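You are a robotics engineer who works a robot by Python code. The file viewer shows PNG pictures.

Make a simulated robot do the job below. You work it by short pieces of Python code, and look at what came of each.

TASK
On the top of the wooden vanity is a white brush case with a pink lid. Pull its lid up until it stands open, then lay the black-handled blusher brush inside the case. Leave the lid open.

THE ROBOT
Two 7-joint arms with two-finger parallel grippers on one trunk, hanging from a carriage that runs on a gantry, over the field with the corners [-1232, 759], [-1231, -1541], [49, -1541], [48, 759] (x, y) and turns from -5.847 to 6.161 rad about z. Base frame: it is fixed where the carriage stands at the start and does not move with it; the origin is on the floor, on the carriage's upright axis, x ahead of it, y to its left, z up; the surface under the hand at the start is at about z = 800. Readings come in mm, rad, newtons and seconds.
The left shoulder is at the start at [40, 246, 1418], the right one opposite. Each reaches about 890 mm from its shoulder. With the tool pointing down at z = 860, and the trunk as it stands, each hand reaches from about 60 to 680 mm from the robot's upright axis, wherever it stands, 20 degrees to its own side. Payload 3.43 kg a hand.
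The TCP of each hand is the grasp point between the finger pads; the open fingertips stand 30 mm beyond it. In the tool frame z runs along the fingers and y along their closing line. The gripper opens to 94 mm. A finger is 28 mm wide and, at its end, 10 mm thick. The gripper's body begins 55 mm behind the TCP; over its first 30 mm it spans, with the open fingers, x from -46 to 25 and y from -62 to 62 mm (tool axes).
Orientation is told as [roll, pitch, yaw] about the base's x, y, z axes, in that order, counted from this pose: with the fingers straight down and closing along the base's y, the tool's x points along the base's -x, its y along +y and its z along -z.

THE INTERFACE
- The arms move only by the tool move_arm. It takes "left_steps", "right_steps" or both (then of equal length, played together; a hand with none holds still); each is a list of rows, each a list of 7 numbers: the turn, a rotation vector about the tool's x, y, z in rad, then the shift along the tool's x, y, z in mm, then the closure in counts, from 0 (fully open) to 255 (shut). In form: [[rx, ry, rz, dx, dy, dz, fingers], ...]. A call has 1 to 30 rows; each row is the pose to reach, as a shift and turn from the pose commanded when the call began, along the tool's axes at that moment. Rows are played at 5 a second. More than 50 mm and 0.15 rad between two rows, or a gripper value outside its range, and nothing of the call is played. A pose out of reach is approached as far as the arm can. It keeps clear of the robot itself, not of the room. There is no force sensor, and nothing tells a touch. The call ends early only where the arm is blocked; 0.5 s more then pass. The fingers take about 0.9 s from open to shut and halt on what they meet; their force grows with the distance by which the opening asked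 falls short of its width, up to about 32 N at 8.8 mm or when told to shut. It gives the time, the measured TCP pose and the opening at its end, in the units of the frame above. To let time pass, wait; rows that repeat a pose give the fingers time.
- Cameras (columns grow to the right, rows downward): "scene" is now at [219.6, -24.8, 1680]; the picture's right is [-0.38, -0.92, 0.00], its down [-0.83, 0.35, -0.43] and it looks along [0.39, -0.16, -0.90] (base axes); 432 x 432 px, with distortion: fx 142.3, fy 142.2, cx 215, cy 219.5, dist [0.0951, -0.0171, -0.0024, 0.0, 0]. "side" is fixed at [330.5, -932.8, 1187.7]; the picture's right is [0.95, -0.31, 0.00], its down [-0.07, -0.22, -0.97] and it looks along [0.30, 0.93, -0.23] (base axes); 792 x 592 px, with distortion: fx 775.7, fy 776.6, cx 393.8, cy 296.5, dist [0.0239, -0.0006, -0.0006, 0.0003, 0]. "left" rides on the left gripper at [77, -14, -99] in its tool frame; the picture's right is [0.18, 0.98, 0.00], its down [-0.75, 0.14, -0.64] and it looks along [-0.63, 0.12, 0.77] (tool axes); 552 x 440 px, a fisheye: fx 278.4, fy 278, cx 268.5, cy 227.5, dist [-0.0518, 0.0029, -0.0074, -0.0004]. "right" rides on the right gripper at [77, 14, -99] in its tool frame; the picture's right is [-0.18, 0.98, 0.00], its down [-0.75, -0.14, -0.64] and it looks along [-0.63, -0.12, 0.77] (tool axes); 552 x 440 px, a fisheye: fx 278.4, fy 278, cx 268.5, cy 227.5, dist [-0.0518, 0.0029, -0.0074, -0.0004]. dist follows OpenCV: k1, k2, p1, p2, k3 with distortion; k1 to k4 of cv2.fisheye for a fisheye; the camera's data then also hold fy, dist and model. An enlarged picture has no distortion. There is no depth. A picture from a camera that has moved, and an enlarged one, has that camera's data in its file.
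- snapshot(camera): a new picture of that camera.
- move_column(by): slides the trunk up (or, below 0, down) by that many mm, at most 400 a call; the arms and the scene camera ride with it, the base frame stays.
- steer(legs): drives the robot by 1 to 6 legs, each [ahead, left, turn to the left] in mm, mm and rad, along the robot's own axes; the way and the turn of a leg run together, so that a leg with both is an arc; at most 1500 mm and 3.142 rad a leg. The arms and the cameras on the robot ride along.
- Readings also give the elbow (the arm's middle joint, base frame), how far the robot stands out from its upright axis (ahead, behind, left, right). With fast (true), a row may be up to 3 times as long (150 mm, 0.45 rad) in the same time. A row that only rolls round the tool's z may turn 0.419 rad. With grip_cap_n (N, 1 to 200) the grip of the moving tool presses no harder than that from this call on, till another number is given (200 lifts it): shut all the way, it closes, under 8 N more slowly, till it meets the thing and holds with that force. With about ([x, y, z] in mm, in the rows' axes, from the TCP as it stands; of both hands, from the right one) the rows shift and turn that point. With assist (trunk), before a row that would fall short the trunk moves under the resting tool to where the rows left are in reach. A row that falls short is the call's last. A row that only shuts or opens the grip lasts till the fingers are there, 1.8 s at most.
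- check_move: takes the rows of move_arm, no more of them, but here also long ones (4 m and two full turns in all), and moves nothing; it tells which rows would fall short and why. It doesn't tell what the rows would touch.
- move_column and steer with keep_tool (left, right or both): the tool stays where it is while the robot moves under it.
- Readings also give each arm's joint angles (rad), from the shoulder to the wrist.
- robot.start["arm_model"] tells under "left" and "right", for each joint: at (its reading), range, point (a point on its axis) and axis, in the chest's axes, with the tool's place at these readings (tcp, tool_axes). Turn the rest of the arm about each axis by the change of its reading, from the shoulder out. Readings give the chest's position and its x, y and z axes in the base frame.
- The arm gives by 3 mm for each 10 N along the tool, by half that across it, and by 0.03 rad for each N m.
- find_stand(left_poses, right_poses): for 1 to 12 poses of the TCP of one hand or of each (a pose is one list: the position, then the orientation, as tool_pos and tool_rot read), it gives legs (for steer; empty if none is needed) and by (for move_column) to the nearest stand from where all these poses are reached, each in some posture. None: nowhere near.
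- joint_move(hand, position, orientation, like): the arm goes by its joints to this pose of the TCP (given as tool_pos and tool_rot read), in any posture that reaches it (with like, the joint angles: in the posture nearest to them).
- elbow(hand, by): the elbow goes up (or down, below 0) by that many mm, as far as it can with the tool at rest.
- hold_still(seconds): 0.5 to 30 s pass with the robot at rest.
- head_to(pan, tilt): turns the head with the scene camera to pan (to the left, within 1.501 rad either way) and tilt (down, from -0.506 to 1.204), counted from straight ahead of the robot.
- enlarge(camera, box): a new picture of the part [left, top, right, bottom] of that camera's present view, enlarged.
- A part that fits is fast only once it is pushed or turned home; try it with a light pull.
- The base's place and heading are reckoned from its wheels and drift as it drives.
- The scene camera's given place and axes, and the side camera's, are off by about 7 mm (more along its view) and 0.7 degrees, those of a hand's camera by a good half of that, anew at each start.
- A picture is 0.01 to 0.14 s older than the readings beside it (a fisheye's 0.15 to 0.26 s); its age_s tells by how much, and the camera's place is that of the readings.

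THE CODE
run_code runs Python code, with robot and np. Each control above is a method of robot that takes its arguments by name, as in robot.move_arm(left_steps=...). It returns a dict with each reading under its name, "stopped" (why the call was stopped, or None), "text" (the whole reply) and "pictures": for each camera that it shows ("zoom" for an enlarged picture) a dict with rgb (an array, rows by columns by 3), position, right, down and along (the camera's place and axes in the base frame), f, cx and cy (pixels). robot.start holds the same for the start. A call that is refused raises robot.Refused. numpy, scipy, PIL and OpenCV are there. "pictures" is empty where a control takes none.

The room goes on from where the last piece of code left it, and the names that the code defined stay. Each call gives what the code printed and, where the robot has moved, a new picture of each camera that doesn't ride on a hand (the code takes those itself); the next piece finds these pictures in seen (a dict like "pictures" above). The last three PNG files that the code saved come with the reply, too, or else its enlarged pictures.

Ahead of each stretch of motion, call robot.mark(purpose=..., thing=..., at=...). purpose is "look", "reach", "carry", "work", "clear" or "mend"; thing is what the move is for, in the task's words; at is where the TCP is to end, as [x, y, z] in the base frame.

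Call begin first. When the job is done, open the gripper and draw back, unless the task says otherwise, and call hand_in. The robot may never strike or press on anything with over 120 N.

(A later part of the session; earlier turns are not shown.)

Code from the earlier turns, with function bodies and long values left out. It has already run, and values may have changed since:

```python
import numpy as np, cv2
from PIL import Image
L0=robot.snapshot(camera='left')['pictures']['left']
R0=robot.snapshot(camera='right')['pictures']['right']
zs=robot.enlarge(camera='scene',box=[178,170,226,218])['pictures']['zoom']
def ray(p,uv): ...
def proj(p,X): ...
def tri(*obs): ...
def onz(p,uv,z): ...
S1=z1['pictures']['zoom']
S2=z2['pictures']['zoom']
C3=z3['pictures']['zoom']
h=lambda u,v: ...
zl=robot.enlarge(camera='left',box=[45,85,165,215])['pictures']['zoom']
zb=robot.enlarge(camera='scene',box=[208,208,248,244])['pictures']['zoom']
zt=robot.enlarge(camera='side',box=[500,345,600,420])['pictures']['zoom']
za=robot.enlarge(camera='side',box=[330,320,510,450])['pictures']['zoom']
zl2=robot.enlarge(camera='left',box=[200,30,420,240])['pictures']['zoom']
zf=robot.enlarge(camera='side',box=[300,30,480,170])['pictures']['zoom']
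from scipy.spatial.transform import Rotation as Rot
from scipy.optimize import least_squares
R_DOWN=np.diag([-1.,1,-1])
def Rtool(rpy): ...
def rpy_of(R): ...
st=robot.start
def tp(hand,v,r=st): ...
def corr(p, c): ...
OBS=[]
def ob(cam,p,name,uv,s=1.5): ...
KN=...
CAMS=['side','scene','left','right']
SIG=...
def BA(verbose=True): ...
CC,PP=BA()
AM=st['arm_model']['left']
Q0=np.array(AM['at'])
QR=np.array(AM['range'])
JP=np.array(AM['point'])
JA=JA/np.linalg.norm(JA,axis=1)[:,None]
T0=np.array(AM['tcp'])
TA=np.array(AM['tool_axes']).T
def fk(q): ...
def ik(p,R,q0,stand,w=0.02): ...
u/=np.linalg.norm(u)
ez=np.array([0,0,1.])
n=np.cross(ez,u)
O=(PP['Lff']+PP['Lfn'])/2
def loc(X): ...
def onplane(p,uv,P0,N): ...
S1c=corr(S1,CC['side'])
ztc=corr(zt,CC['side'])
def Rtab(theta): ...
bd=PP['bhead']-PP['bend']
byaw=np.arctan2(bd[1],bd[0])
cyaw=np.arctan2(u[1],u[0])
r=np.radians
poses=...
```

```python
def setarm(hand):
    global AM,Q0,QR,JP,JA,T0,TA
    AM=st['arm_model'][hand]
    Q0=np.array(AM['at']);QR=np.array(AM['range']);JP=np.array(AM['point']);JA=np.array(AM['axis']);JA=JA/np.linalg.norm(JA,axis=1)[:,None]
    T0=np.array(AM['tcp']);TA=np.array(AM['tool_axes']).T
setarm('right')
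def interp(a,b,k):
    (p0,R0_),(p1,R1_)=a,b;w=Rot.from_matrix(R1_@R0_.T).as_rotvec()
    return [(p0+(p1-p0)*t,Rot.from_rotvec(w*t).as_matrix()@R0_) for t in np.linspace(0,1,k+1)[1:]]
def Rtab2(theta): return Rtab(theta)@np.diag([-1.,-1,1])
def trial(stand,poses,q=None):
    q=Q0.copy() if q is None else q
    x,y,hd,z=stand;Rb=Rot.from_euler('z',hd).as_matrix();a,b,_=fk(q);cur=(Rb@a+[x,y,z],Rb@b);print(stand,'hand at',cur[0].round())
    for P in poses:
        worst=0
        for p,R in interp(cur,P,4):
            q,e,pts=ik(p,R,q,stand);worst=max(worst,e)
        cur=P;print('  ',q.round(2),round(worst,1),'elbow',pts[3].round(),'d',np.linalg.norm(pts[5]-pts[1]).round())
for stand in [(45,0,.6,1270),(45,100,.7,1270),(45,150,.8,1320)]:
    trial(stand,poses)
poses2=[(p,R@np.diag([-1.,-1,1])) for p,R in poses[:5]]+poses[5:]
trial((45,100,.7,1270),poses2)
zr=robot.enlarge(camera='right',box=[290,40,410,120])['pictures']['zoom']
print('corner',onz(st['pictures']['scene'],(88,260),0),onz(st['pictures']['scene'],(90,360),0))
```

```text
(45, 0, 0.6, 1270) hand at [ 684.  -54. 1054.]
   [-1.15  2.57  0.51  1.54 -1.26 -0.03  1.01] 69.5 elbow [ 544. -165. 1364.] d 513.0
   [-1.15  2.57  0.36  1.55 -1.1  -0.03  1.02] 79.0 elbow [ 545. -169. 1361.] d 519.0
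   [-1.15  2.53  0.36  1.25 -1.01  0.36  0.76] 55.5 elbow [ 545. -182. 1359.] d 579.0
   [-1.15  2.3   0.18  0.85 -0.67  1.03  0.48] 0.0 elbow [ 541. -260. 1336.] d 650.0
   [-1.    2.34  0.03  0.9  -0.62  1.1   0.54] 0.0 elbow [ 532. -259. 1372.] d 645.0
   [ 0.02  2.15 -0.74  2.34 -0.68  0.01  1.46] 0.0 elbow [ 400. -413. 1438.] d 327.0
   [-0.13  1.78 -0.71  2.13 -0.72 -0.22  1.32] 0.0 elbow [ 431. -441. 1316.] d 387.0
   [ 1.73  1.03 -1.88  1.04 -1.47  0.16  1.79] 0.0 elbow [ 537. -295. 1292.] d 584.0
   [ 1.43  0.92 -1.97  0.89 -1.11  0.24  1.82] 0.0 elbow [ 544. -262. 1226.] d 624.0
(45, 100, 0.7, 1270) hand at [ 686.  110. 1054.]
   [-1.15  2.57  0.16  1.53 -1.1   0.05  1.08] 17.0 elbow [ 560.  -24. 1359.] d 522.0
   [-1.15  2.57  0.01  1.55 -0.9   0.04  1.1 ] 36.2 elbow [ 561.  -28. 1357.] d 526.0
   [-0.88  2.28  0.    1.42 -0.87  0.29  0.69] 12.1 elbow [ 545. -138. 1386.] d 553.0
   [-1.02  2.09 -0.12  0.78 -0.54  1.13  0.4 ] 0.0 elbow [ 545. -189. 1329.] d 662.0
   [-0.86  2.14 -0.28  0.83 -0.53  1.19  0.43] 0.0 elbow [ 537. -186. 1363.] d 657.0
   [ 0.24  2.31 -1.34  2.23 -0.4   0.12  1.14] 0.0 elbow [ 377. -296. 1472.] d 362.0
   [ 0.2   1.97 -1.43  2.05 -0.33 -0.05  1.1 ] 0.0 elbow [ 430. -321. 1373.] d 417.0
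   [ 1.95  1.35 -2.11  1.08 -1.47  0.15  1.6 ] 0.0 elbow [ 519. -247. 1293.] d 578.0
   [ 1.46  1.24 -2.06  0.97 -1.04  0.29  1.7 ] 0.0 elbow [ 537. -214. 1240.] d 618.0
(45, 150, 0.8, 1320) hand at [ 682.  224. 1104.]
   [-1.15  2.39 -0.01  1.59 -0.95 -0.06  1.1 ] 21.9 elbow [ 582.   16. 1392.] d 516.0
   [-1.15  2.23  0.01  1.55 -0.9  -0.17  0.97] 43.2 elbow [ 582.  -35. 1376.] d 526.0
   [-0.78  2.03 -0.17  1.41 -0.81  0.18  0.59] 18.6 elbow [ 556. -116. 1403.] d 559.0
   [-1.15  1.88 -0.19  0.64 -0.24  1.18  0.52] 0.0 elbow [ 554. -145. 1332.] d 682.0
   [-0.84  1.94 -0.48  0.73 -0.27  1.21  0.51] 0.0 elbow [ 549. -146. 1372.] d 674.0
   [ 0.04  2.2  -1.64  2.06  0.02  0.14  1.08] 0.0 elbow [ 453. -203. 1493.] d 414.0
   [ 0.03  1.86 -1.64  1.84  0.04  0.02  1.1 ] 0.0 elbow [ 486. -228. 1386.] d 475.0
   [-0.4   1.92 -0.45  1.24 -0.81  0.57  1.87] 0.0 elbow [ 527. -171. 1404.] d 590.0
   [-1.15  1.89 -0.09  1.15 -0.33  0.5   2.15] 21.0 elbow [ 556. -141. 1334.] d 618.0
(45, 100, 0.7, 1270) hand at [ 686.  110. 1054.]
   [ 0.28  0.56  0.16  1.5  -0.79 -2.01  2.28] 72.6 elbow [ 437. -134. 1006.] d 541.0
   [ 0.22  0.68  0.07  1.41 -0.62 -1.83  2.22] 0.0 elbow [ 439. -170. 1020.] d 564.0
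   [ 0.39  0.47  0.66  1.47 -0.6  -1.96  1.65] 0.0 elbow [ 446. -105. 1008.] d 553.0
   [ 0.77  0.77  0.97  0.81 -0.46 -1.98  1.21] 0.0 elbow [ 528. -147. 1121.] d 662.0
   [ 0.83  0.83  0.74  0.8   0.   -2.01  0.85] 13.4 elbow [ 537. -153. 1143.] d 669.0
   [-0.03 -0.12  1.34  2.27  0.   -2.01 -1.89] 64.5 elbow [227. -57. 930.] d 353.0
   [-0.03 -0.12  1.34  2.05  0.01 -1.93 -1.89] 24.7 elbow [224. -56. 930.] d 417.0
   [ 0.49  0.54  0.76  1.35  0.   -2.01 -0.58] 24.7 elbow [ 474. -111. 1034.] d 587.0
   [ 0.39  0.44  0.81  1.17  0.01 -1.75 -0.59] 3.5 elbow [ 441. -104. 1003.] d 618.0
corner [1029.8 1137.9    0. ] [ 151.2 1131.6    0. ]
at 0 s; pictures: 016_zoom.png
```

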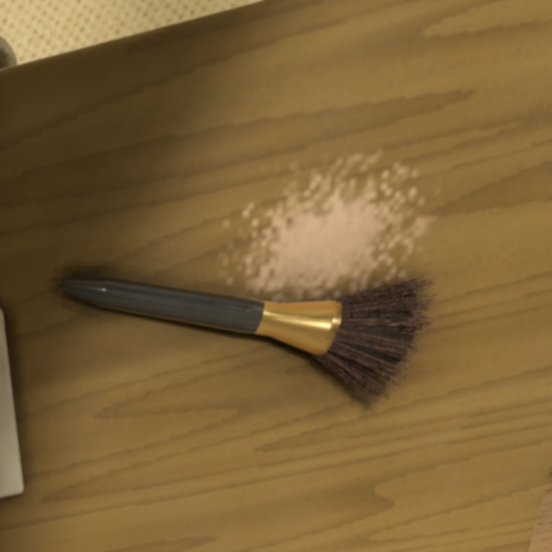

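```python
def rod(a,t):
    K=np.array([[0,-a[2],a[1]],[a[2],0,-a[0]],[-a[1],a[0],0]]);return np.eye(3)+np.sin(t)*K+(1-np.cos(t))*K@K
def fkJ(q):
    R=np.eye(3);t=np.zeros(3);pts=np.zeros((7,3));ax=np.zeros((7,3))
    for i in range(7):
        pts[i]=R@JP[i]+t;ax[i]=R@JA[i]
        Ri=rod(JA[i],q[i]-Q0[i]);t=R@(JP[i]-Ri@JP[i])+t;R=R@Ri
    p=R@T0+t
    return p,R@TA,pts,np.vstack([np.cross(ax,p-pts).T/300,ax.T])
def ik2(p,R,q,stand,it=12):
    x,y,hd,z=stand;Rb=rod(ez,hd);pl=Rb.T@(p-[x,y,z]);Rl=Rb.T@R;q=q.copy()
    for k in range(it):
        a,b,pts,J=fkJ(q);E=Rl@b.T
        e=np.r_[(pl-a)/300,.5*np.array([E[2,1]-E[1,2],E[0,2]-E[2,0],E[1,0]-E[0,1]])]
        Jp=J.T@np.linalg.inv(J@J.T+1e-4*np.eye(6))
        g=np.exp(-(q-QR[:,0])/.2)-np.exp(-(QR[:,1]-q)/.2)
        dq=Jp@e+(0.08*(np.eye(7)-Jp@J)@g if k<it-3 else 0)
        dq*=min(1,.2/max(1e-9,np.abs(dq).max()));q=np.clip(q+dq,QR[:,0],QR[:,1])
    return q,np.linalg.norm(e)*300,pts@Rb.T+[x,y,z]
def trial2(stand,poses,q=None,verbose=False):
    q=Q0.copy() if q is None else q
    x,y,hd,z=stand;Rb=rod(ez,hd);a,b,_,_=fkJ(q);cur=(Rb@a+[x,y,z],Rb@b);start=cur[0];M=9;Wo=0
    for i,P in enumerate(poses):
        worst=0;m=9
        for p,R in interp(cur,P,5):
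            q,e,pts=ik2(p,R,q,stand);worst=max(worst,e);m=min(m,np.minimum(q-QR[:,0],QR[:,1]-q).min())
        cur=P;Wo=max(Wo,worst)
        if i>0:M=min(M,m)
        if verbose:print('  ',q.round(2),round(worst,1),round(m,2),'elbow',pts[3].round())
    return round(M,2),round(Wo,1),start.round()
import time;t0=time.time()
for hand,ys,hds in (('left',(-300,-150,0,100),(-.5,-.7,-.9)),('right',(-150,0,150,300),(.4,.6,.8))):
    setarm(hand);out=[]
    for y in ys:
        for hd in hds:
            for z in (1220,1300,1380):
                out.append((trial2((45,y,hd,z),poses),(y,hd,z)))
    out.sort(key=lambda o:(o[0][1]>3,-o[0][0],o[0][1]))
    print(hand);[print(o) for o in out[:8]]
    trial2((45,)+out[0][1],poses,verbose=True)
print(time.time()-t0)
```

```text
left
((np.float64(0.19), np.float64(89.9), array([ 513., -339., 1107.])), (100, -0.9, 1380))
((np.float64(0.15), np.float64(77.0), array([ 591., -337., 1107.])), (0, -0.7, 1380))
((np.float64(0.08), np.float64(128.6), array([ 591., -237., 1107.])), (100, -0.7, 1380))
((np.float64(0.07), np.float64(37.4), array([ 513., -439., 1107.])), (0, -0.9, 1380))
((np.float64(0.07), np.float64(52.1), array([ 647., -372., 1107.])), (-150, -0.5, 1380))
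((np.float64(0.02), np.float64(77.2), array([ 513., -339., 1027.])), (100, -0.9, 1300))
((np.float64(0.01), np.float64(11.9), array([ 591., -487., 1107.])), (-150, -0.7, 1380))
((np.float64(0.0), np.float64(5.9), array([ 647., -522., 1107.])), (-300, -0.5, 1380))
   [ 0.92 -0.23  1.49  1.34  0.58 -1.28  0.92] 0.0 0.05 elbow [ 395.  -19. 1179.]
   [ 0.99 -0.15  1.65  1.09  0.49 -1.08  0.89] 0.0 0.19 elbow [ 423.  -11. 1191.]
   [ 1.07 -0.03  1.05  0.76  1.11 -0.92  1.  ] 0.0 0.24 elbow [ 466.   -7. 1231.]
   [ 1.15  0.23  0.06  0.27 -0.   -1.5   2.65] 89.9 0.22 elbow [ 526.   18. 1308.]
   [ 1.22  0.22 -0.01  0.27 -0.   -1.64  2.67] 89.8 0.24 elbow [ 524.   10. 1330.]
   [ 0.47 -0.1  -0.16  1.3  -0.07 -1.78  2.41] 47.6 0.21 elbow [ 344.   56. 1094.]
   [ 0.48 -0.1  -0.18  0.97 -0.01 -1.46  2.36] 0.0 0.28 elbow [ 347.   54. 1096.]
   [ 1.05  0.28  0.12  0.43 -0.45 -1.5   1.44] 0.0 0.36 elbow [ 524.   49. 1246.]
   [ 0.94  0.22  0.15  0.29 -0.   -1.25  1.03] 47.9 0.26 elbow [ 514.   39. 1242.]
right
((np.float64(0.03), np.float64(0.0), array([ 682.,  224., 1004.])), (150, 0.8, 1220))
((np.float64(0.0), np.float64(51.0), array([ 684.,   96., 1004.])), (150, 0.6, 1220))
((np.float64(0.0), np.float64(102.8), array([ 682.,  224., 1084.])), (150, 0.8, 1300))
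((np.float64(0.0), np.float64(148.5), array([ 661.,  -30., 1004.])), (150, 0.4, 1220))
((np.float64(0.0), np.float64(153.5), array([ 684.,  -54., 1004.])), (0, 0.6, 1220))
((np.float64(0.0), np.float64(158.3), array([ 682.,   74., 1084.])), (0, 0.8, 1300))
((np.float64(0.0), np.float64(160.8), array([ 684.,   96., 1084.])), (150, 0.6, 1300))
((np.float64(0.0), np.float64(173.9), array([ 682.,   74., 1004.])), (0, 0.8, 1220))
   [-0.94  2.38 -0.02  1.64 -1.13 -0.01  1.02] 0.0 0.13 elbow [ 568.   -0. 1339.]
   [-1.06  2.28  0.03  1.53 -1.1  -0.09  0.94] 0.0 0.09 elbow [ 579.  -23. 1301.]
   [-0.39  2.08 -0.32  1.48 -1.03  0.22  0.48] 0.0 0.24 elbow [ 526. -140. 1353.]
   [-0.8   1.98 -0.41  0.65 -0.66  1.28  0.19] 0.0 0.36 elbow [ 551. -137. 1285.]
   [-0.65  2.05 -0.59  0.69 -0.6   1.35  0.25] 0.0 0.4 elbow [ 544. -133. 1316.]
   [ 0.82  2.52 -1.61  2.15 -0.82  0.24  0.83] 0.0 0.04 elbow [ 278. -283. 1396.]
   [ 0.82  2.25 -1.89  2.02 -0.55  0.07  0.85] 0.0 0.09 elbow [ 351. -294. 1343.]
   [-0.    1.8  -0.27  1.11 -1.44  0.33  1.51] 0.0 0.03 elbow [ 508. -202. 1290.]
   [-0.69  1.77 -0.08  1.12 -0.91  0.45  1.75] 0.0 0.18 elbow [ 533. -178. 1250.]
30.599959135055542
at 0 s; pictures: none, as the robot has not moved
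```

```python
HINGE=np.array([-104.5,-10.]);PIV=np.array([8.,-3.5])   # (n, z) from O
def lidpose(phi,theta,d=(4.2,4.2),O_=None):
    # the pinch point rides on the lid's arc; it sits d mm inside the fingers' upper end corner
    O_=O if O_ is None else O_
    v=PIV-HINGE;c,s=np.cos(phi),np.sin(phi);w=HINGE+[c*v[0]-s*v[1],s*v[0]+c*v[1]]
    R=Rtab(theta);return O_+w[0]*n+w[1]*ez-R@np.array([14-d[0],0,30-d[1]]),R
g=lidpose(0,r(50));e_=lidpose(r(100),r(85))
poses=[(g[0]-60*g[1][:,2],g[1]),g,lidpose(r(50),r(65)),e_,(e_[0]+25*ez,e_[1]),
 (np.array([505,-265,900.]),Rtool([0,0,byaw])),(np.array([505,-265,836.]),Rtool([0,0,byaw])),(O-42*n-15*u+60*ez,Rtool([0,0,cyaw])),(O-42*n-15*u-25*ez,Rtool([0,0,cyaw]))]
def trial3(stand,poses,q,verbose=False):
    for _ in range(4): q,e,pts=ik2(*poses[0],q,stand)
    cur=poses[0];M=9;Wo=e;ext=9
    for P in poses[1:]:
        worst=0;m=9
        for p,R in interp(cur,P,4):
            q,e,pts=ik2(p,R,q,stand);worst=max(worst,e);m=min(m,np.minimum(q-QR[:,0],QR[:,1]-q).min());ext=min(ext,q[3])
        cur=P;Wo=max(Wo,worst);M=min(M,m)
        if verbose:print('  ',q.round(2),round(worst,1),round(m,2),'elbow',pts[3].round())
    return round(float(M),2),round(float(Wo),1),round(float(ext),2)
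t0=time.time()
for hand,ys,hds,zs_,q in (('left',(-300,-200,-100,0),(-.5,-.7,-.9,-1.1),(1280,1340,1400),[.7,0,1.3,1.5,.4,-1.8,1.1]),('right',(50,150,250),(.6,.8,1.),(1130,1190,1250),[-.9,2.38,0,1.6,-1.1,0,1.])):
    setarm(hand);out=[];q=np.array(q,float)
    for y in ys:
        for hd in hds:
            for z in zs_:
                out.append((trial3((45,y,hd,z),poses,q),(y,hd,z)))
    out.sort(key=lambda o:(o[0][1]>3,-o[0][0],o[0][1]))
    print(hand);[print(o) for o in out[:12]]
    trial3((45,)+out[0][1],poses,q,verbose=True)
print(time.time()-t0)
```

```text
left
((0.17, 0.0, 0.68), (0, -1.1, 1400))
((0.16, 0.0, 0.28), (-300, -0.5, 1400))
((0.16, 0.0, 0.76), (-100, -0.9, 1400))
((0.15, 0.0, 0.67), (-200, -0.7, 1400))
((0.13, 0.0, 0.8), (-300, -0.7, 1400))
((0.13, 0.0, 0.95), (-200, -0.9, 1400))
((0.13, 0.0, 0.99), (-100, -1.1, 1400))
((0.11, 0.0, 1.0), (-300, -0.9, 1400))
((0.1, 0.0, 1.1), (-200, -1.1, 1400))
((0.07, 0.0, 0.48), (0, -0.9, 1340))
((0.05, 0.0, 1.05), (-300, -1.1, 1400))
((0.05, 0.0, 0.46), (-200, -0.5, 1340))
   [ 0.77  0.03  1.69  1.31  0.42 -1.37  0.98] 0.0 0.4 elbow [ 426. -111. 1155.]
   [ 0.57  0.11  0.96  1.35  0.83 -1.53  1.28] 0.0 0.41 elbow [ 427.  -70. 1128.]
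   [ 0.85  0.36  0.44  0.68  0.81 -1.49  1.69] 0.0 0.46 elbow [ 515.  -91. 1216.]
   [ 0.84  0.38  0.37  0.76  0.84 -1.59  1.7 ] 0.0 0.42 elbow [ 517.  -86. 1214.]
   [ 0.1   0.14 -0.18  1.62  0.87 -1.77  1.65] 0.0 0.17 elbow [ 349.   36. 1069.]
   [ 0.1  -0.02 -0.    1.45  0.76 -1.54  1.6 ] 0.0 0.29 elbow [ 305.   14. 1066.]
   [ 0.47  0.32  0.55  1.07  0.09 -1.63  0.76] 0.0 0.35 elbow [ 468.  -15. 1130.]
   [ 0.52  0.35  0.56  0.74  0.07 -1.36  0.77] 0.0 0.44 elbow [ 481.  -25. 1142.]
right
((0.15, 0.0, 0.49), (250, 0.6, 1130))
((0.14, 0.0, 1.09), (150, 1.0, 1250))
((0.13, 0.0, 1.26), (50, 1.0, 1250))
((0.09, 0.0, 0.74), (250, 1.0, 1250))
((0.08, 0.0, 0.74), (150, 0.6, 1130))
((0.06, 0.0, 1.1), (50, 0.8, 1130))
((0.05, 0.0, 0.94), (150, 0.8, 1250))
((0.05, 0.0, 0.65), (250, 0.8, 1190))
((0.04, 0.0, 0.49), (250, 0.8, 1250))
((0.0, 2.0, 0.72), (250, 1.0, 1190))
((0.0, 3.9, 0.59), (250, 0.8, 1130))
((0.0, 13.2, 0.92), (150, 0.8, 1130))
   [-0.82  2.29  0.04  1.49 -1.12 -0.03  0.6 ] 0.0 0.22 elbow [ 513.  -37. 1260.]
   [-0.54  2.24 -0.1   1.27 -1.13  0.33  0.24] 0.0 0.31 elbow [ 479.  -75. 1292.]
   [-1.01  2.22 -0.37  0.49 -0.63  1.31  0.19] 0.0 0.15 elbow [ 523.  -56. 1211.]
   [-0.89  2.25 -0.53  0.57 -0.41  1.33  0.39] 0.0 0.19 elbow [ 514.  -58. 1236.]
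   [ 0.57  2.4  -1.36  1.92 -0.8   0.44  0.71] 0.0 0.17 elbow [ 262. -205. 1326.]
   [ 0.62  2.27 -1.48  1.88 -0.73  0.33  0.71] 0.0 0.2 elbow [ 284. -224. 1290.]
   [-0.78  2.1   0.02  0.85 -1.15  0.82  1.47] 0.0 0.17 elbow [ 500.  -90. 1231.]
   [-0.92  2.06 -0.01  0.93 -0.84  0.78  1.7 ] 0.0 0.23 elbow [ 506.  -95. 1202.]
24.755571126937866
at 0 s; pictures: none, as the robot has not moved
```

```python
setarm('left')
last=st
def cur(hand='left'): return np.array(last[hand+'_tool_pos'],float),Rtool(last[hand+'_tool_rot'])
def rows_from(path,grips,base=None):
    p0,R0_=cur() if base is None else base
    if np.isscalar(grips): grips=[grips]*len(path)
    return [[*map(float,Rot.from_matrix(R0_.T@R).as_rotvec()),*map(float,R0_.T@(p-p0)),int(round(gp))] for (p,R),gp in zip(path,grips)]
def ease(k,a=.25):
    t=np.linspace(0,1,k+1);tm=(t[1:]+t[:-1])/2
    v=np.minimum(1,np.minimum(tm,1-tm)/a);v=np.sin(v*np.pi/2);return np.cumsum(v)/v.sum()
def line(a,b,k,aa=.25):
    (p0,R0_),(p1,R1_)=a,b;w=Rot.from_matrix(R1_@R0_.T).as_rotvec()
    return [(p0+(p1-p0)*t,Rot.from_rotvec(w*t).as_matrix()@R0_) for t in ease(k,aa)]
def steps(rows):
    a=np.vstack([np.zeros(7),rows]);Rs=Rot.from_rotvec(a[:,:3])
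    return np.linalg.norm(np.diff(a[:,3:6],axis=0),axis=1).max().round(1),(Rs[:-1].inv()*Rs[1:]).magnitude().max().round(3)
def show(res):
    global last
    last=res
    print('stopped',res['stopped'],'t',res['clock'],res['left_tool_pos'],res['left_tool_rot'],'w',res['left_gripper_width'],'q',res['left_joint angles'],'elbow',res['left_elbow'],'base',res['robot x, y, heading'],res['chest position'])
def cnt(w): return (94-w)/94*255
stage=(np.array([675,5,990.]),Rtab(r(50)))
path=line(cur(),stage,19)
rows=rows_from(path,np.linspace(0,cnt(74),19));print(steps(rows))
print(robot.check_move(left_steps=rows)['text'])
q=Q0.copy()
for i,(p,R) in enumerate(path):
    q,e,pts=ik2(p,R,q,(0,0,0,1419.4))
    if i%3==0:print(q.round(2),round(e,1),pts[3].round())
al=-.85;D=np.array([38,-190.,0]);v=rod(ez,-al/2)@D/np.sinc(al/2/np.pi);print('leg',v)
for t in np.linspace(0,1,9)[1:]:
    b=rod(ez,al*t/2)@v*t*np.sinc(al*t/2/np.pi);q,e,pts=ik2(*stage,q,(b[0],b[1],al*t,1419.4));print(b.round(),q.round(2),round(e,1),pts[3].round())
print(trial3((38,-190,al,1419.4),poses,q,verbose=True))
```

```text
(np.float64(11.7), np.float64(0.131))
every row is in reach
[ 0.82 -0.22 -0.08  1.15 -0.19 -1.99  0.41] 0.0 [ 302.  171. 1216.]
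[ 0.83 -0.24 -0.06  1.05  0.01 -1.93  0.49] 0.0 [ 305.  165. 1222.]
[ 0.85 -0.28  0.05  0.93  0.2  -1.83  0.63] 0.0 [ 306.  153. 1229.]
[ 0.86 -0.34  0.21  0.84  0.34 -1.68  0.79] 0.0 [ 304.  139. 1234.]
[ 0.86 -0.4   0.41  0.8   0.41 -1.51  0.98] 4.4 [ 299.  125. 1235.]
[ 0.82 -0.4   0.59  0.82  0.33 -1.34  1.28] 58.4 [ 292.  130. 1222.]
[ 0.76 -0.4   0.58  0.84  0.05 -1.26  1.67] 50.1 [ 279.  130. 1207.]
leg [ 116.43405035 -162.27025176    0.        ]
[ 13. -21.   0.] [ 0.64 -0.4   0.64  1.12 -0.06 -1.4   1.73] 32.6 [ 277.   83. 1178.]
[ 25. -43.   0.] [ 0.58 -0.4   0.78  1.32 -0.15 -1.5   1.74] 21.6 [ 283.   38. 1165.]
[ 33. -67.   0.] [ 0.58 -0.4   0.96  1.48 -0.21 -1.59  1.69] 12.7 [ 296.   -9. 1160.]
[ 39. -91.   0.] [ 0.61 -0.39  1.16  1.59 -0.23 -1.68  1.61] 0.0 [ 314.  -57. 1161.]
[  43. -116.    0.] [ 0.66 -0.33  1.35  1.68 -0.23 -1.77  1.51] 0.0 [ 340.  -97. 1162.]
[  44. -141.    0.] [ 0.69 -0.23  1.53  1.72 -0.22 -1.85  1.41] 0.0 [ 369. -131. 1160.]
[  42. -165.    0.] [ 0.7  -0.09  1.69  1.74 -0.2  -1.92  1.31] 0.0 [ 397. -158. 1156.]
[  38. -190.    0.] [ 0.67  0.06  1.82  1.71 -0.17 -1.98  1.22] 0.0 [ 421. -177. 1151.]
   [ 0.63  0.15  1.65  1.11 -0.13 -1.46  1.36] 0.0 0.41 elbow [ 437. -149. 1151.]
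   [ 0.53  0.1   1.11  1.34  0.08 -1.6   1.65] 0.0 0.4 elbow [ 416. -153. 1139.]
   [ 0.65  0.32  0.48  0.96  0.24 -1.61  2.  ] 0.0 0.39 elbow [ 480. -139. 1182.]
   [ 0.65  0.32  0.46  1.02  0.26 -1.68  2.  ] 0.0 0.33 elbow [ 481. -138. 1184.]
   [-0.19 -0.01  0.12  1.87  0.15 -1.68  1.84] 0.0 0.22 elbow [ 229.  -32. 1081.]
   [-0.17 -0.03  0.14  1.68  0.15 -1.51  1.8 ] 0.0 0.37 elbow [ 225.  -42. 1080.]
   [ 0.43  0.33  0.63  1.06 -0.39 -1.59  0.93] 0.0 0.37 elbow [ 447.  -90. 1144.]
   [ 0.48  0.4   0.5   0.7  -0.31 -1.3   0.91] 0.0 0.48 elbow [ 468.  -85. 1161.]
(0.22, 0.0, 0.7)
at 0 s; pictures: scene, side
```

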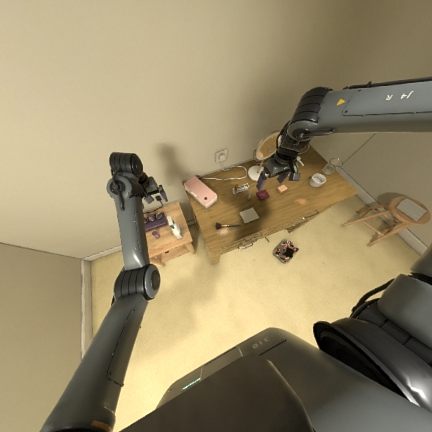

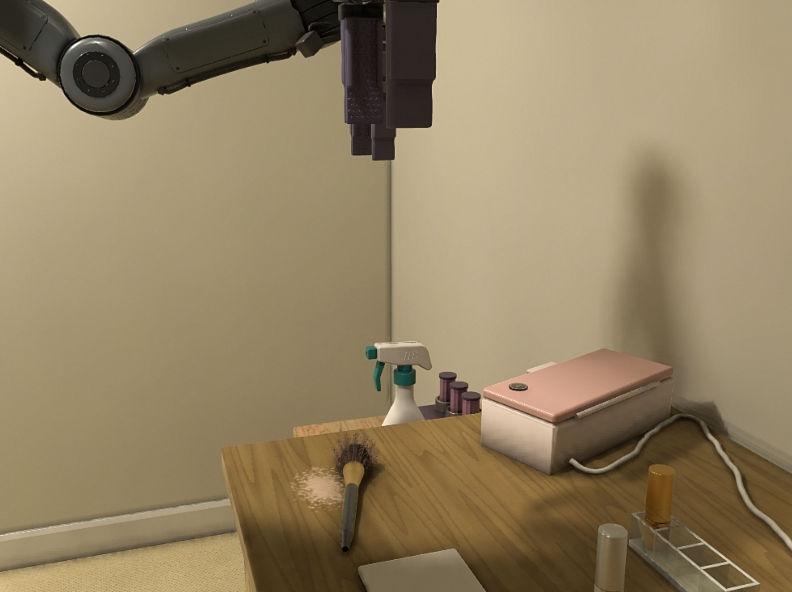

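```python
stage=(np.array([680,5,978.]),Rtab(r(50)))
path=line(cur(),stage,19)
rows=rows_from(path,np.linspace(0,cnt(74),19))
t=robot.check_move(left_steps=rows)['text'];print(t)
if 'every row is in reach' in t:
    robot.mark(purpose='reach',thing='tab of the pink lid of the brush case',at=[float(x) for x in stage[0]])
    show(robot.move_arm(left_steps=rows))
    A1=robot.snapshot(camera='left')['pictures']['left']
    Image.fromarray(A1['rgb']).resize((1104,880),Image.LANCZOS).save('A1.png')
```

```text
every row is in reach
stopped None t 6.0 [678.5, 5.0, 978.9] [-0.001, 0.697, 1.962] w 79.5 q [0.798, -0.211, 0.267, 0.593, -0.658, -1.026, 2.499] elbow [299.9, 182.5, 1209.9] base [0.8, -2.0, -0.002] [-0.1, 1.2, 1419.0]
at 6 s; pictures: scene, side, A1.png
```

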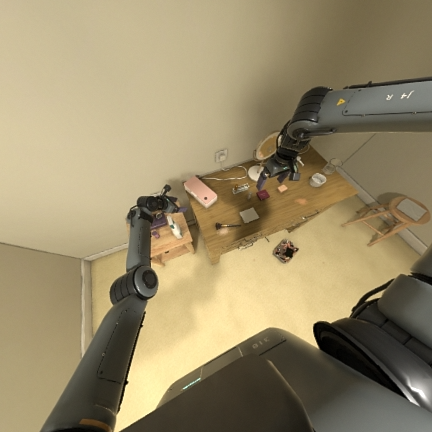

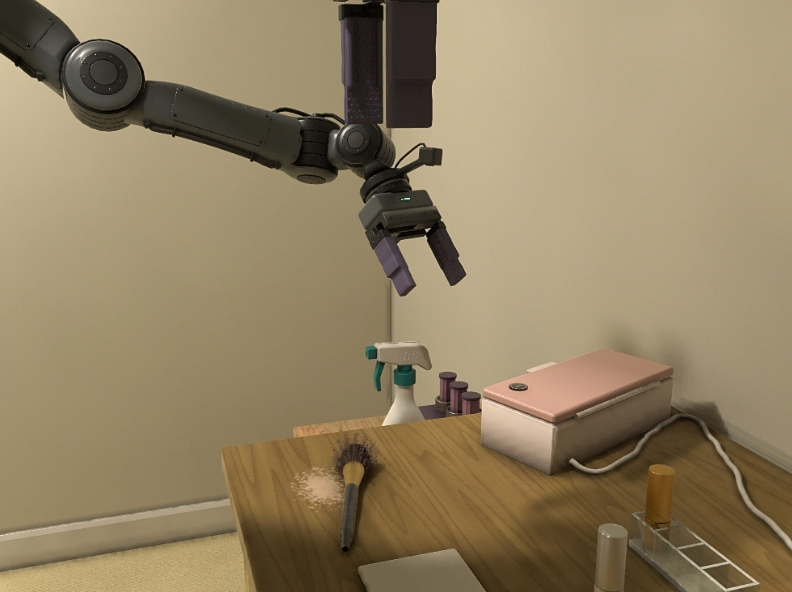

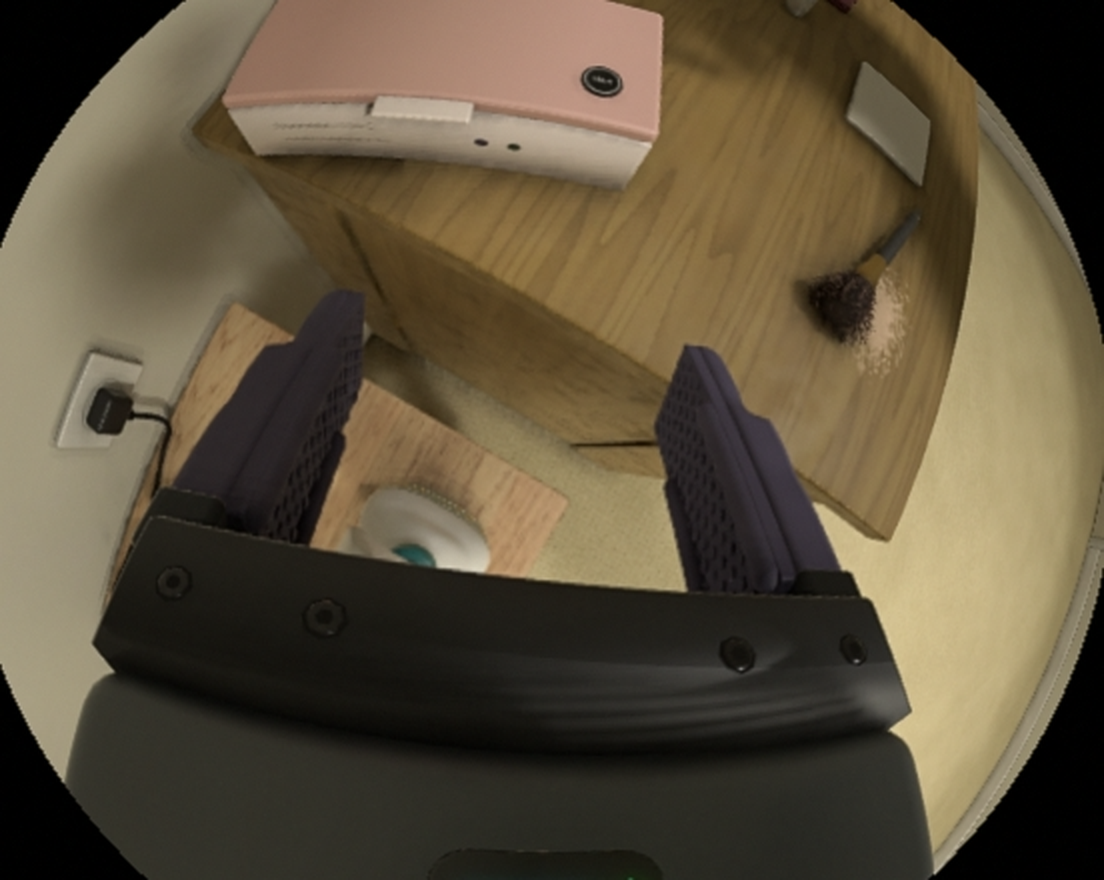

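```python
A1z=robot.enlarge(camera='left',box=[105,0,340,110])['pictures']['zoom']
A1t=robot.enlarge(camera='left',box=[175,25,265,95])['pictures']['zoom']
A1s=robot.enlarge(camera='side',box=[350,180,490,305])['pictures']['zoom']
last1=last
for z in (A1z,A1t,A1s): print(z['rgb'].shape,z['f'])
for k in ('Lfn','Lff','tno','tfo','btn','Bfn'): print(k,proj(A1z,PP[k]).round(1),proj(corr(A1z,CC['left']),PP[k]).round(1))
```

```text
(552, 552, 3) 374.9
(552, 552, 3) 1160.9
(588, 792, 3) 3652.9
Lfn [[519.7 401.8]] [[522.2 391.4]]
Lff [[141.8 313.3]] [[124.1 296.8]]
tno [[377.6 390.2]] [[373.4 378.9]]
tfo [[300.3 373.2]] [[291.9 360.8]]
btn [[482.8 345.2]] [[483.5 331.8]]
Bfn [[487.9 454.1]] [[488.5 447.9]]
at 6 s; pictures: 023_zoom.png, 024_zoom.png, 025_zoom.png
```

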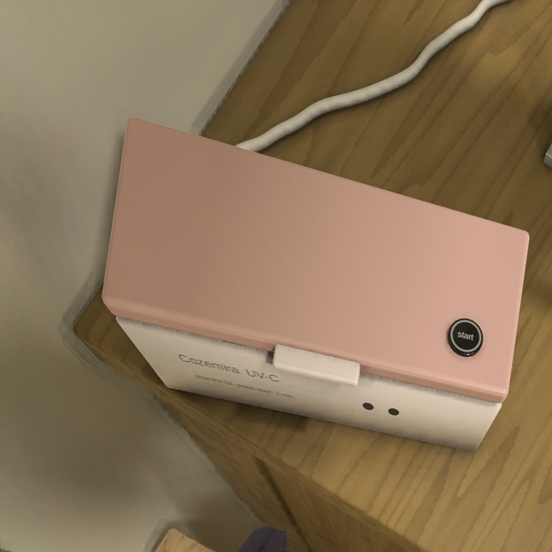

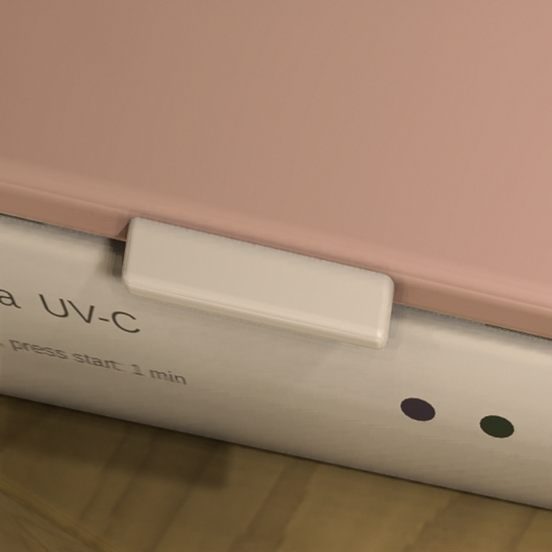

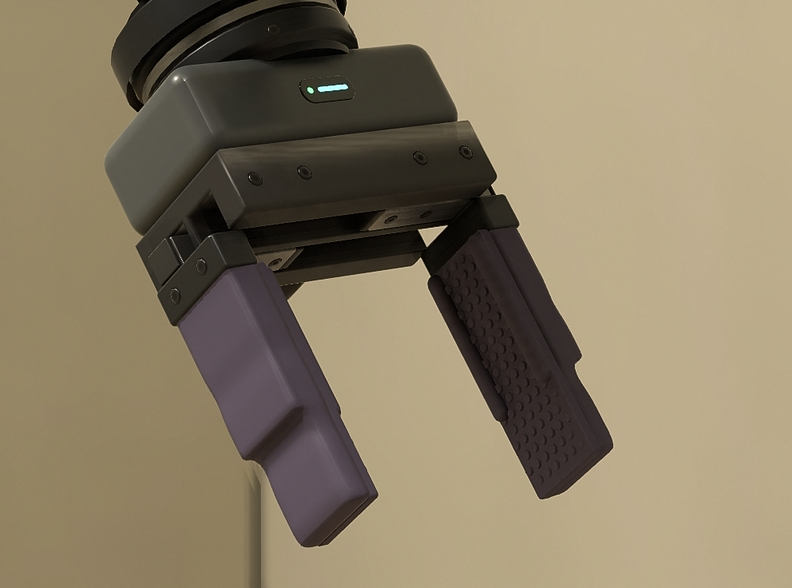

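```python
for nme,uv in dict(Lfn=(508,392),Lff=(104,296),Lbn=(528,233),Lbf=(130,119),btn=(465,336),Bfn=(477,450)).items(): ob('left',A1z,nme,uv,1.2)
ob('left',A1t,'tno',(386,334),3);ob('left',A1t,'tfo',(124,279),3)
ob('left',A1,'bend',h(917,216),1.2)
w=last1['left_gripper_width']/2
KN.update(a1=tp('left',(14,-w,30),last1),a2=tp('left',(-14,-w,30),last1),a3=tp('left',(14,w,30),last1))
for k in ('a1','a2','a3'): print(k,proj(corr(A1s,CC['side']),KN[k]))
CC,PP=BA()
```

```text
a1 [[591.15158942 451.59194631]]
a2 [[536.29945013 500.92785411]]
a3 [[380.22719501 494.48093034]]
side [1.7 1.1 2.4] [-0.49  0.05  0.18]
scene [ 2.5  2.9 -7.7] [-0.52  0.52 -0.3 ]
left [ 4.3  1.  11.3] [-0.03  0.42  0.17]
right [0.2 0.2 0.1] [-0.03 -0.02  0.05]
Bbn [ 727.1 -261.6  799.6]
Bfn [ 687.7 -167.3  800. ]
Lbf [ 941.4 -172.3  867.9]
Lbn [ 727.4 -261.   868. ]
Lff [903.  -79.8 868.5]
Lfn [ 688.5 -167.2  868.1]
bend [ 480.8 -334.5  803.2]
bfer [ 511.1 -244.   812.2]
bhead [ 522.5 -209.9  813.8]
btn [ 727.1 -179.   871.8]
lipg [ 742.2 -416.7  877.8]
noz [622.   87.9 839.2]
r1 [855.7 241.3 690.7]
r2 [852.8 291.  692.3]
tcorner [399.6 -80.5 799.5]
tfo [ 813.2 -101.4  866.3]
tno [ 768.1 -120.2  867.1]
[('left', 'Lfn', array([-2.3, -0. ])), ('scene', 'tcorner', array([-0.6, -1.7]))]
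at 6 s; pictures: none, as the robot has not moved
```

```python
A1f=robot.enlarge(camera='left',box=[140,130,400,300])['pictures']['zoom']
def draw(p,pts,name,scale=2,segs=()):
    im=cv2.resize(p['rgb'],None,fx=scale,fy=scale,interpolation=cv2.INTER_CUBIC).copy()
    for X,c in pts:
        x,y=(proj(p,X)[0]+.5)*scale-.5
        if abs(x)<5000 and abs(y)<5000: cv2.drawMarker(im,(int(round(x)),int(round(y))),c,cv2.MARKER_CROSS,9,1)
    for a,b,c in segs:
        P=(proj(p,np.linspace(a,b,12))+.5)*scale-.5
        cv2.polylines(im,[np.round(P*16).astype(np.int32)],False,c,1,cv2.LINE_AA,4)
    Image.fromarray(im).save(name)
def fingersegs(rd,c):
    w=rd['left_gripper_width']/2;S=[]
    for s in(-1,1):
        P=[tp('left',v,rd) for v in[(14,s*w,5),(14,s*w,30),(-14,s*w,30),(-14,s*w,5)]]
        S+=[(P[i],P[i+1],c) for i in range(3)]+[(P[1],tp('left',(14,s*(w+10),30),rd),c)]
    return S
draw(A1f,[],'f0.png',2,fingersegs(last1,(0,255,0)))
draw(corr(A1f,CC['left']),[],'f1.png',2,fingersegs(last1,(255,255,0)))
```

```text
at 6 s; pictures: f0.png, f1.png
```

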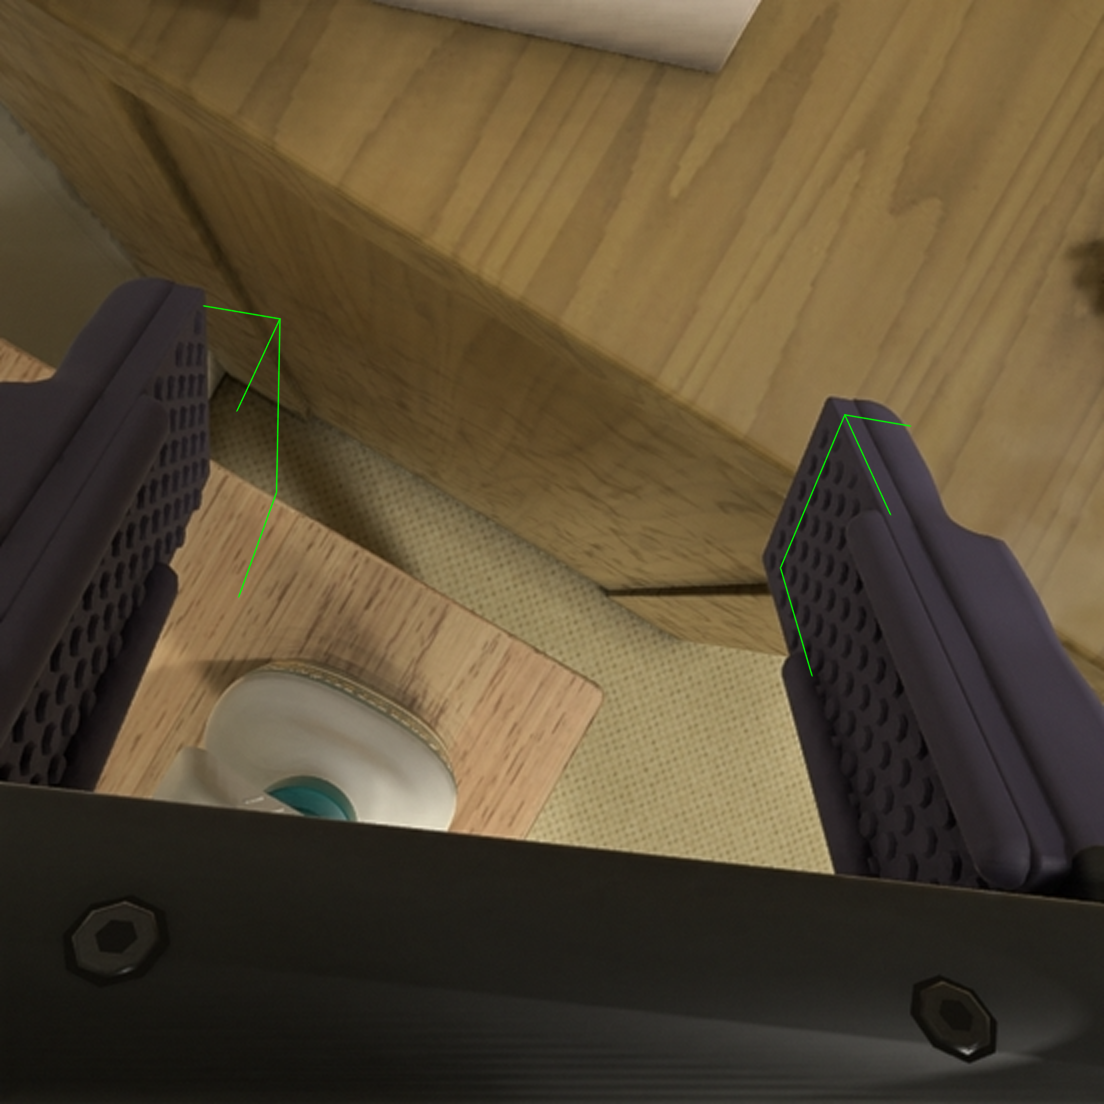

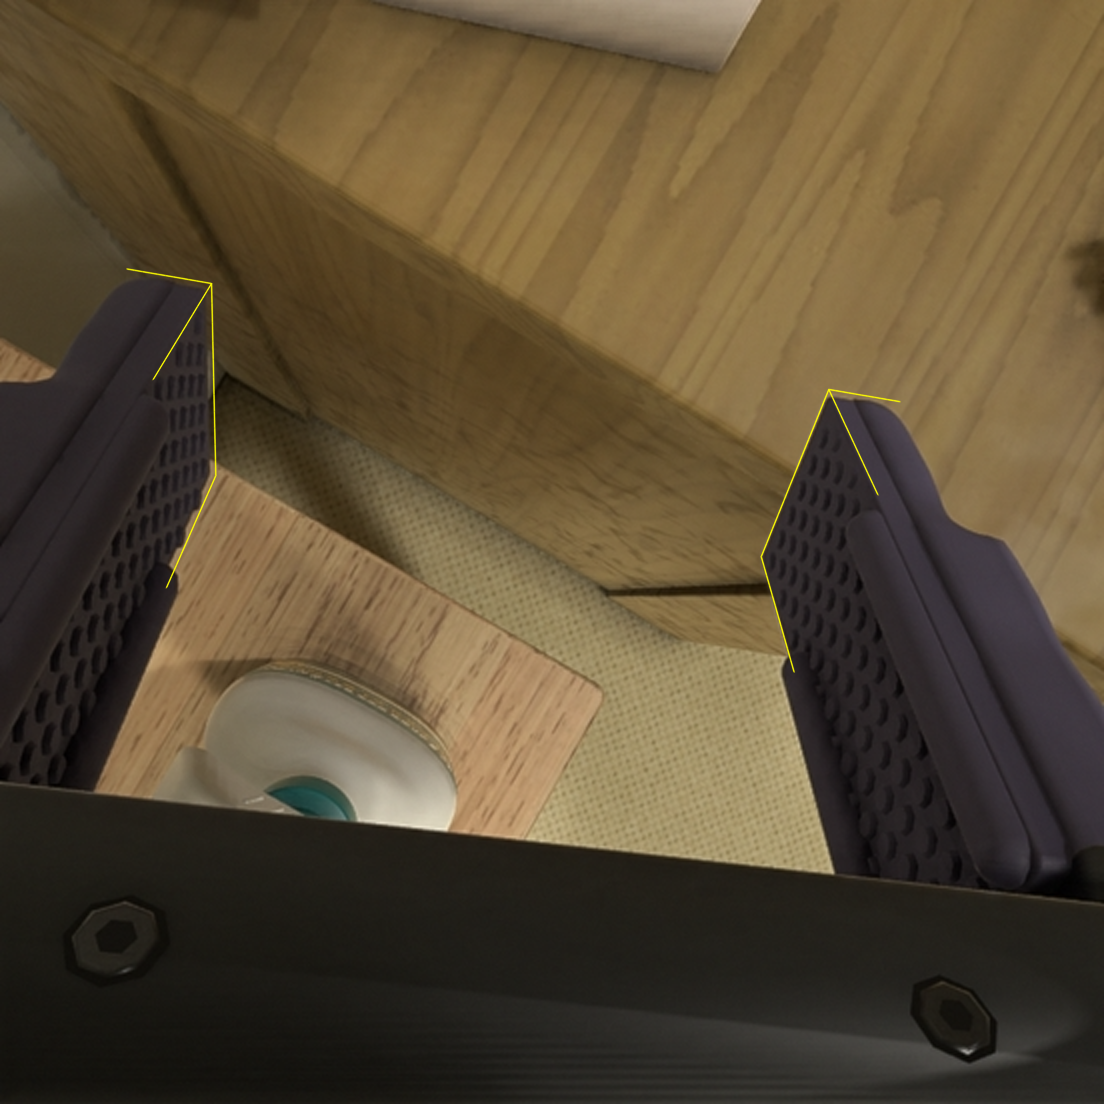

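```python
KN.update(a4=tp('left',(-14,w,30),last1))
for k,uv in dict(a1=(206,288),a2=(211,478),a3=(829,395),a4=(762,558)).items(): ob('left',A1f,k,h(*uv),1.5)
ob('side',A1s,'a1',(591,452),5);ob('side',A1s,'a2',(539,499),5);ob('side',A1s,'a3',(379,495),5)
CC,PP=BA()
robot.mark(purpose='reach',thing='tab of the pink lid of the brush case',at=[float(x) for x in last['left_tool_pos']])
res=robot.steer(legs=[[114.,-163.,-.85]],keep_tool='left');show(res);print(res['text'])
```

```text
side [1.8 1.1 3.1] [-0.48  0.04  0.21]
scene [ 2.1  2.6 -6.2] [-0.53  0.52 -0.26]
left [ 4.7  0.3 12.1] [-0.07  0.34  0.14]
right [0.5 0.2 0.1] [-0.03 -0.    0.06]
Bbn [ 726.9 -261.2  799.8]
Bfn [ 687.6 -167.   800.2]
Lbf [ 940.7 -172.2  867.9]
Lbn [ 727.2 -260.5  868. ]
Lff [902.3 -80.  868.6]
Lfn [ 688.4 -167.   868.2]
bend [ 480.9 -333.8  803.2]
bfer [ 511.2 -243.5  812.4]
bhead [ 522.5 -209.4  814. ]
btn [ 726.9 -178.7  872. ]
lipg [ 742.1 -416.1  877.8]
noz [621.9  87.8 839.5]
r1 [855.  240.5 691.5]
r2 [852.  289.9 693.1]
tcorner [399.6 -80.1 799.8]
tfo [ 812.8 -101.4  866.5]
tno [ 767.9 -120.1  867.3]
[('left', 'Lfn', array([-2.4,  0.1])), ('scene', 'tcorner', array([-0.6, -1.7]))]
stopped None t 9.1 [677.7, 10.1, 978.1] [-0.001, 0.701, 1.954] w 73.7 q [0.546, -0.124, 0.827, 1.176, -1.314, -1.333, 2.847] elbow [317.9, 87.6, 1137.9] base [36.1, -61.9, -0.3] [29.9, -61.0, 1417.4]
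clock: 9.1
left_tool_pos: [677.7, 10.1, 978.1]
left_tool_rot: [-0.001, 0.701, 1.954]
left_gripper_width: 73.7
left_joint angles: [0.546, -0.124, 0.827, 1.176, -1.314, -1.333, 2.847]
left_elbow: [317.9, 87.6, 1137.9]
right_tool_pos: [386.8, -595.6, 1200.9]
right_tool_rot: [-0.001, 0.0, -0.297]
right_gripper_width: 93.9
right_joint angles: [-0.756, 2.361, 0.447, 1.719, -1.016, 0.469, 2.325]
right_elbow: [110.4, -582.7, 1579.4]
trunk travel left (down, up): [-731.0, 50.0]
robot x, y, heading: [36.1, -61.9, -0.3]
stands out: [653.0, 94.0, 456.0, 558.0]
chest position: [29.9, -61.0, 1417.4]
chest axes: [[0.9557, -0.2943, -0.0001], [0.2943, 0.9557, 0.0001], [0.0001, -0.0001, 1.0]]
head pan, tilt: [-0.393, 1.129]
cut short: leg 1
at 9 s; pictures: scene, side
```

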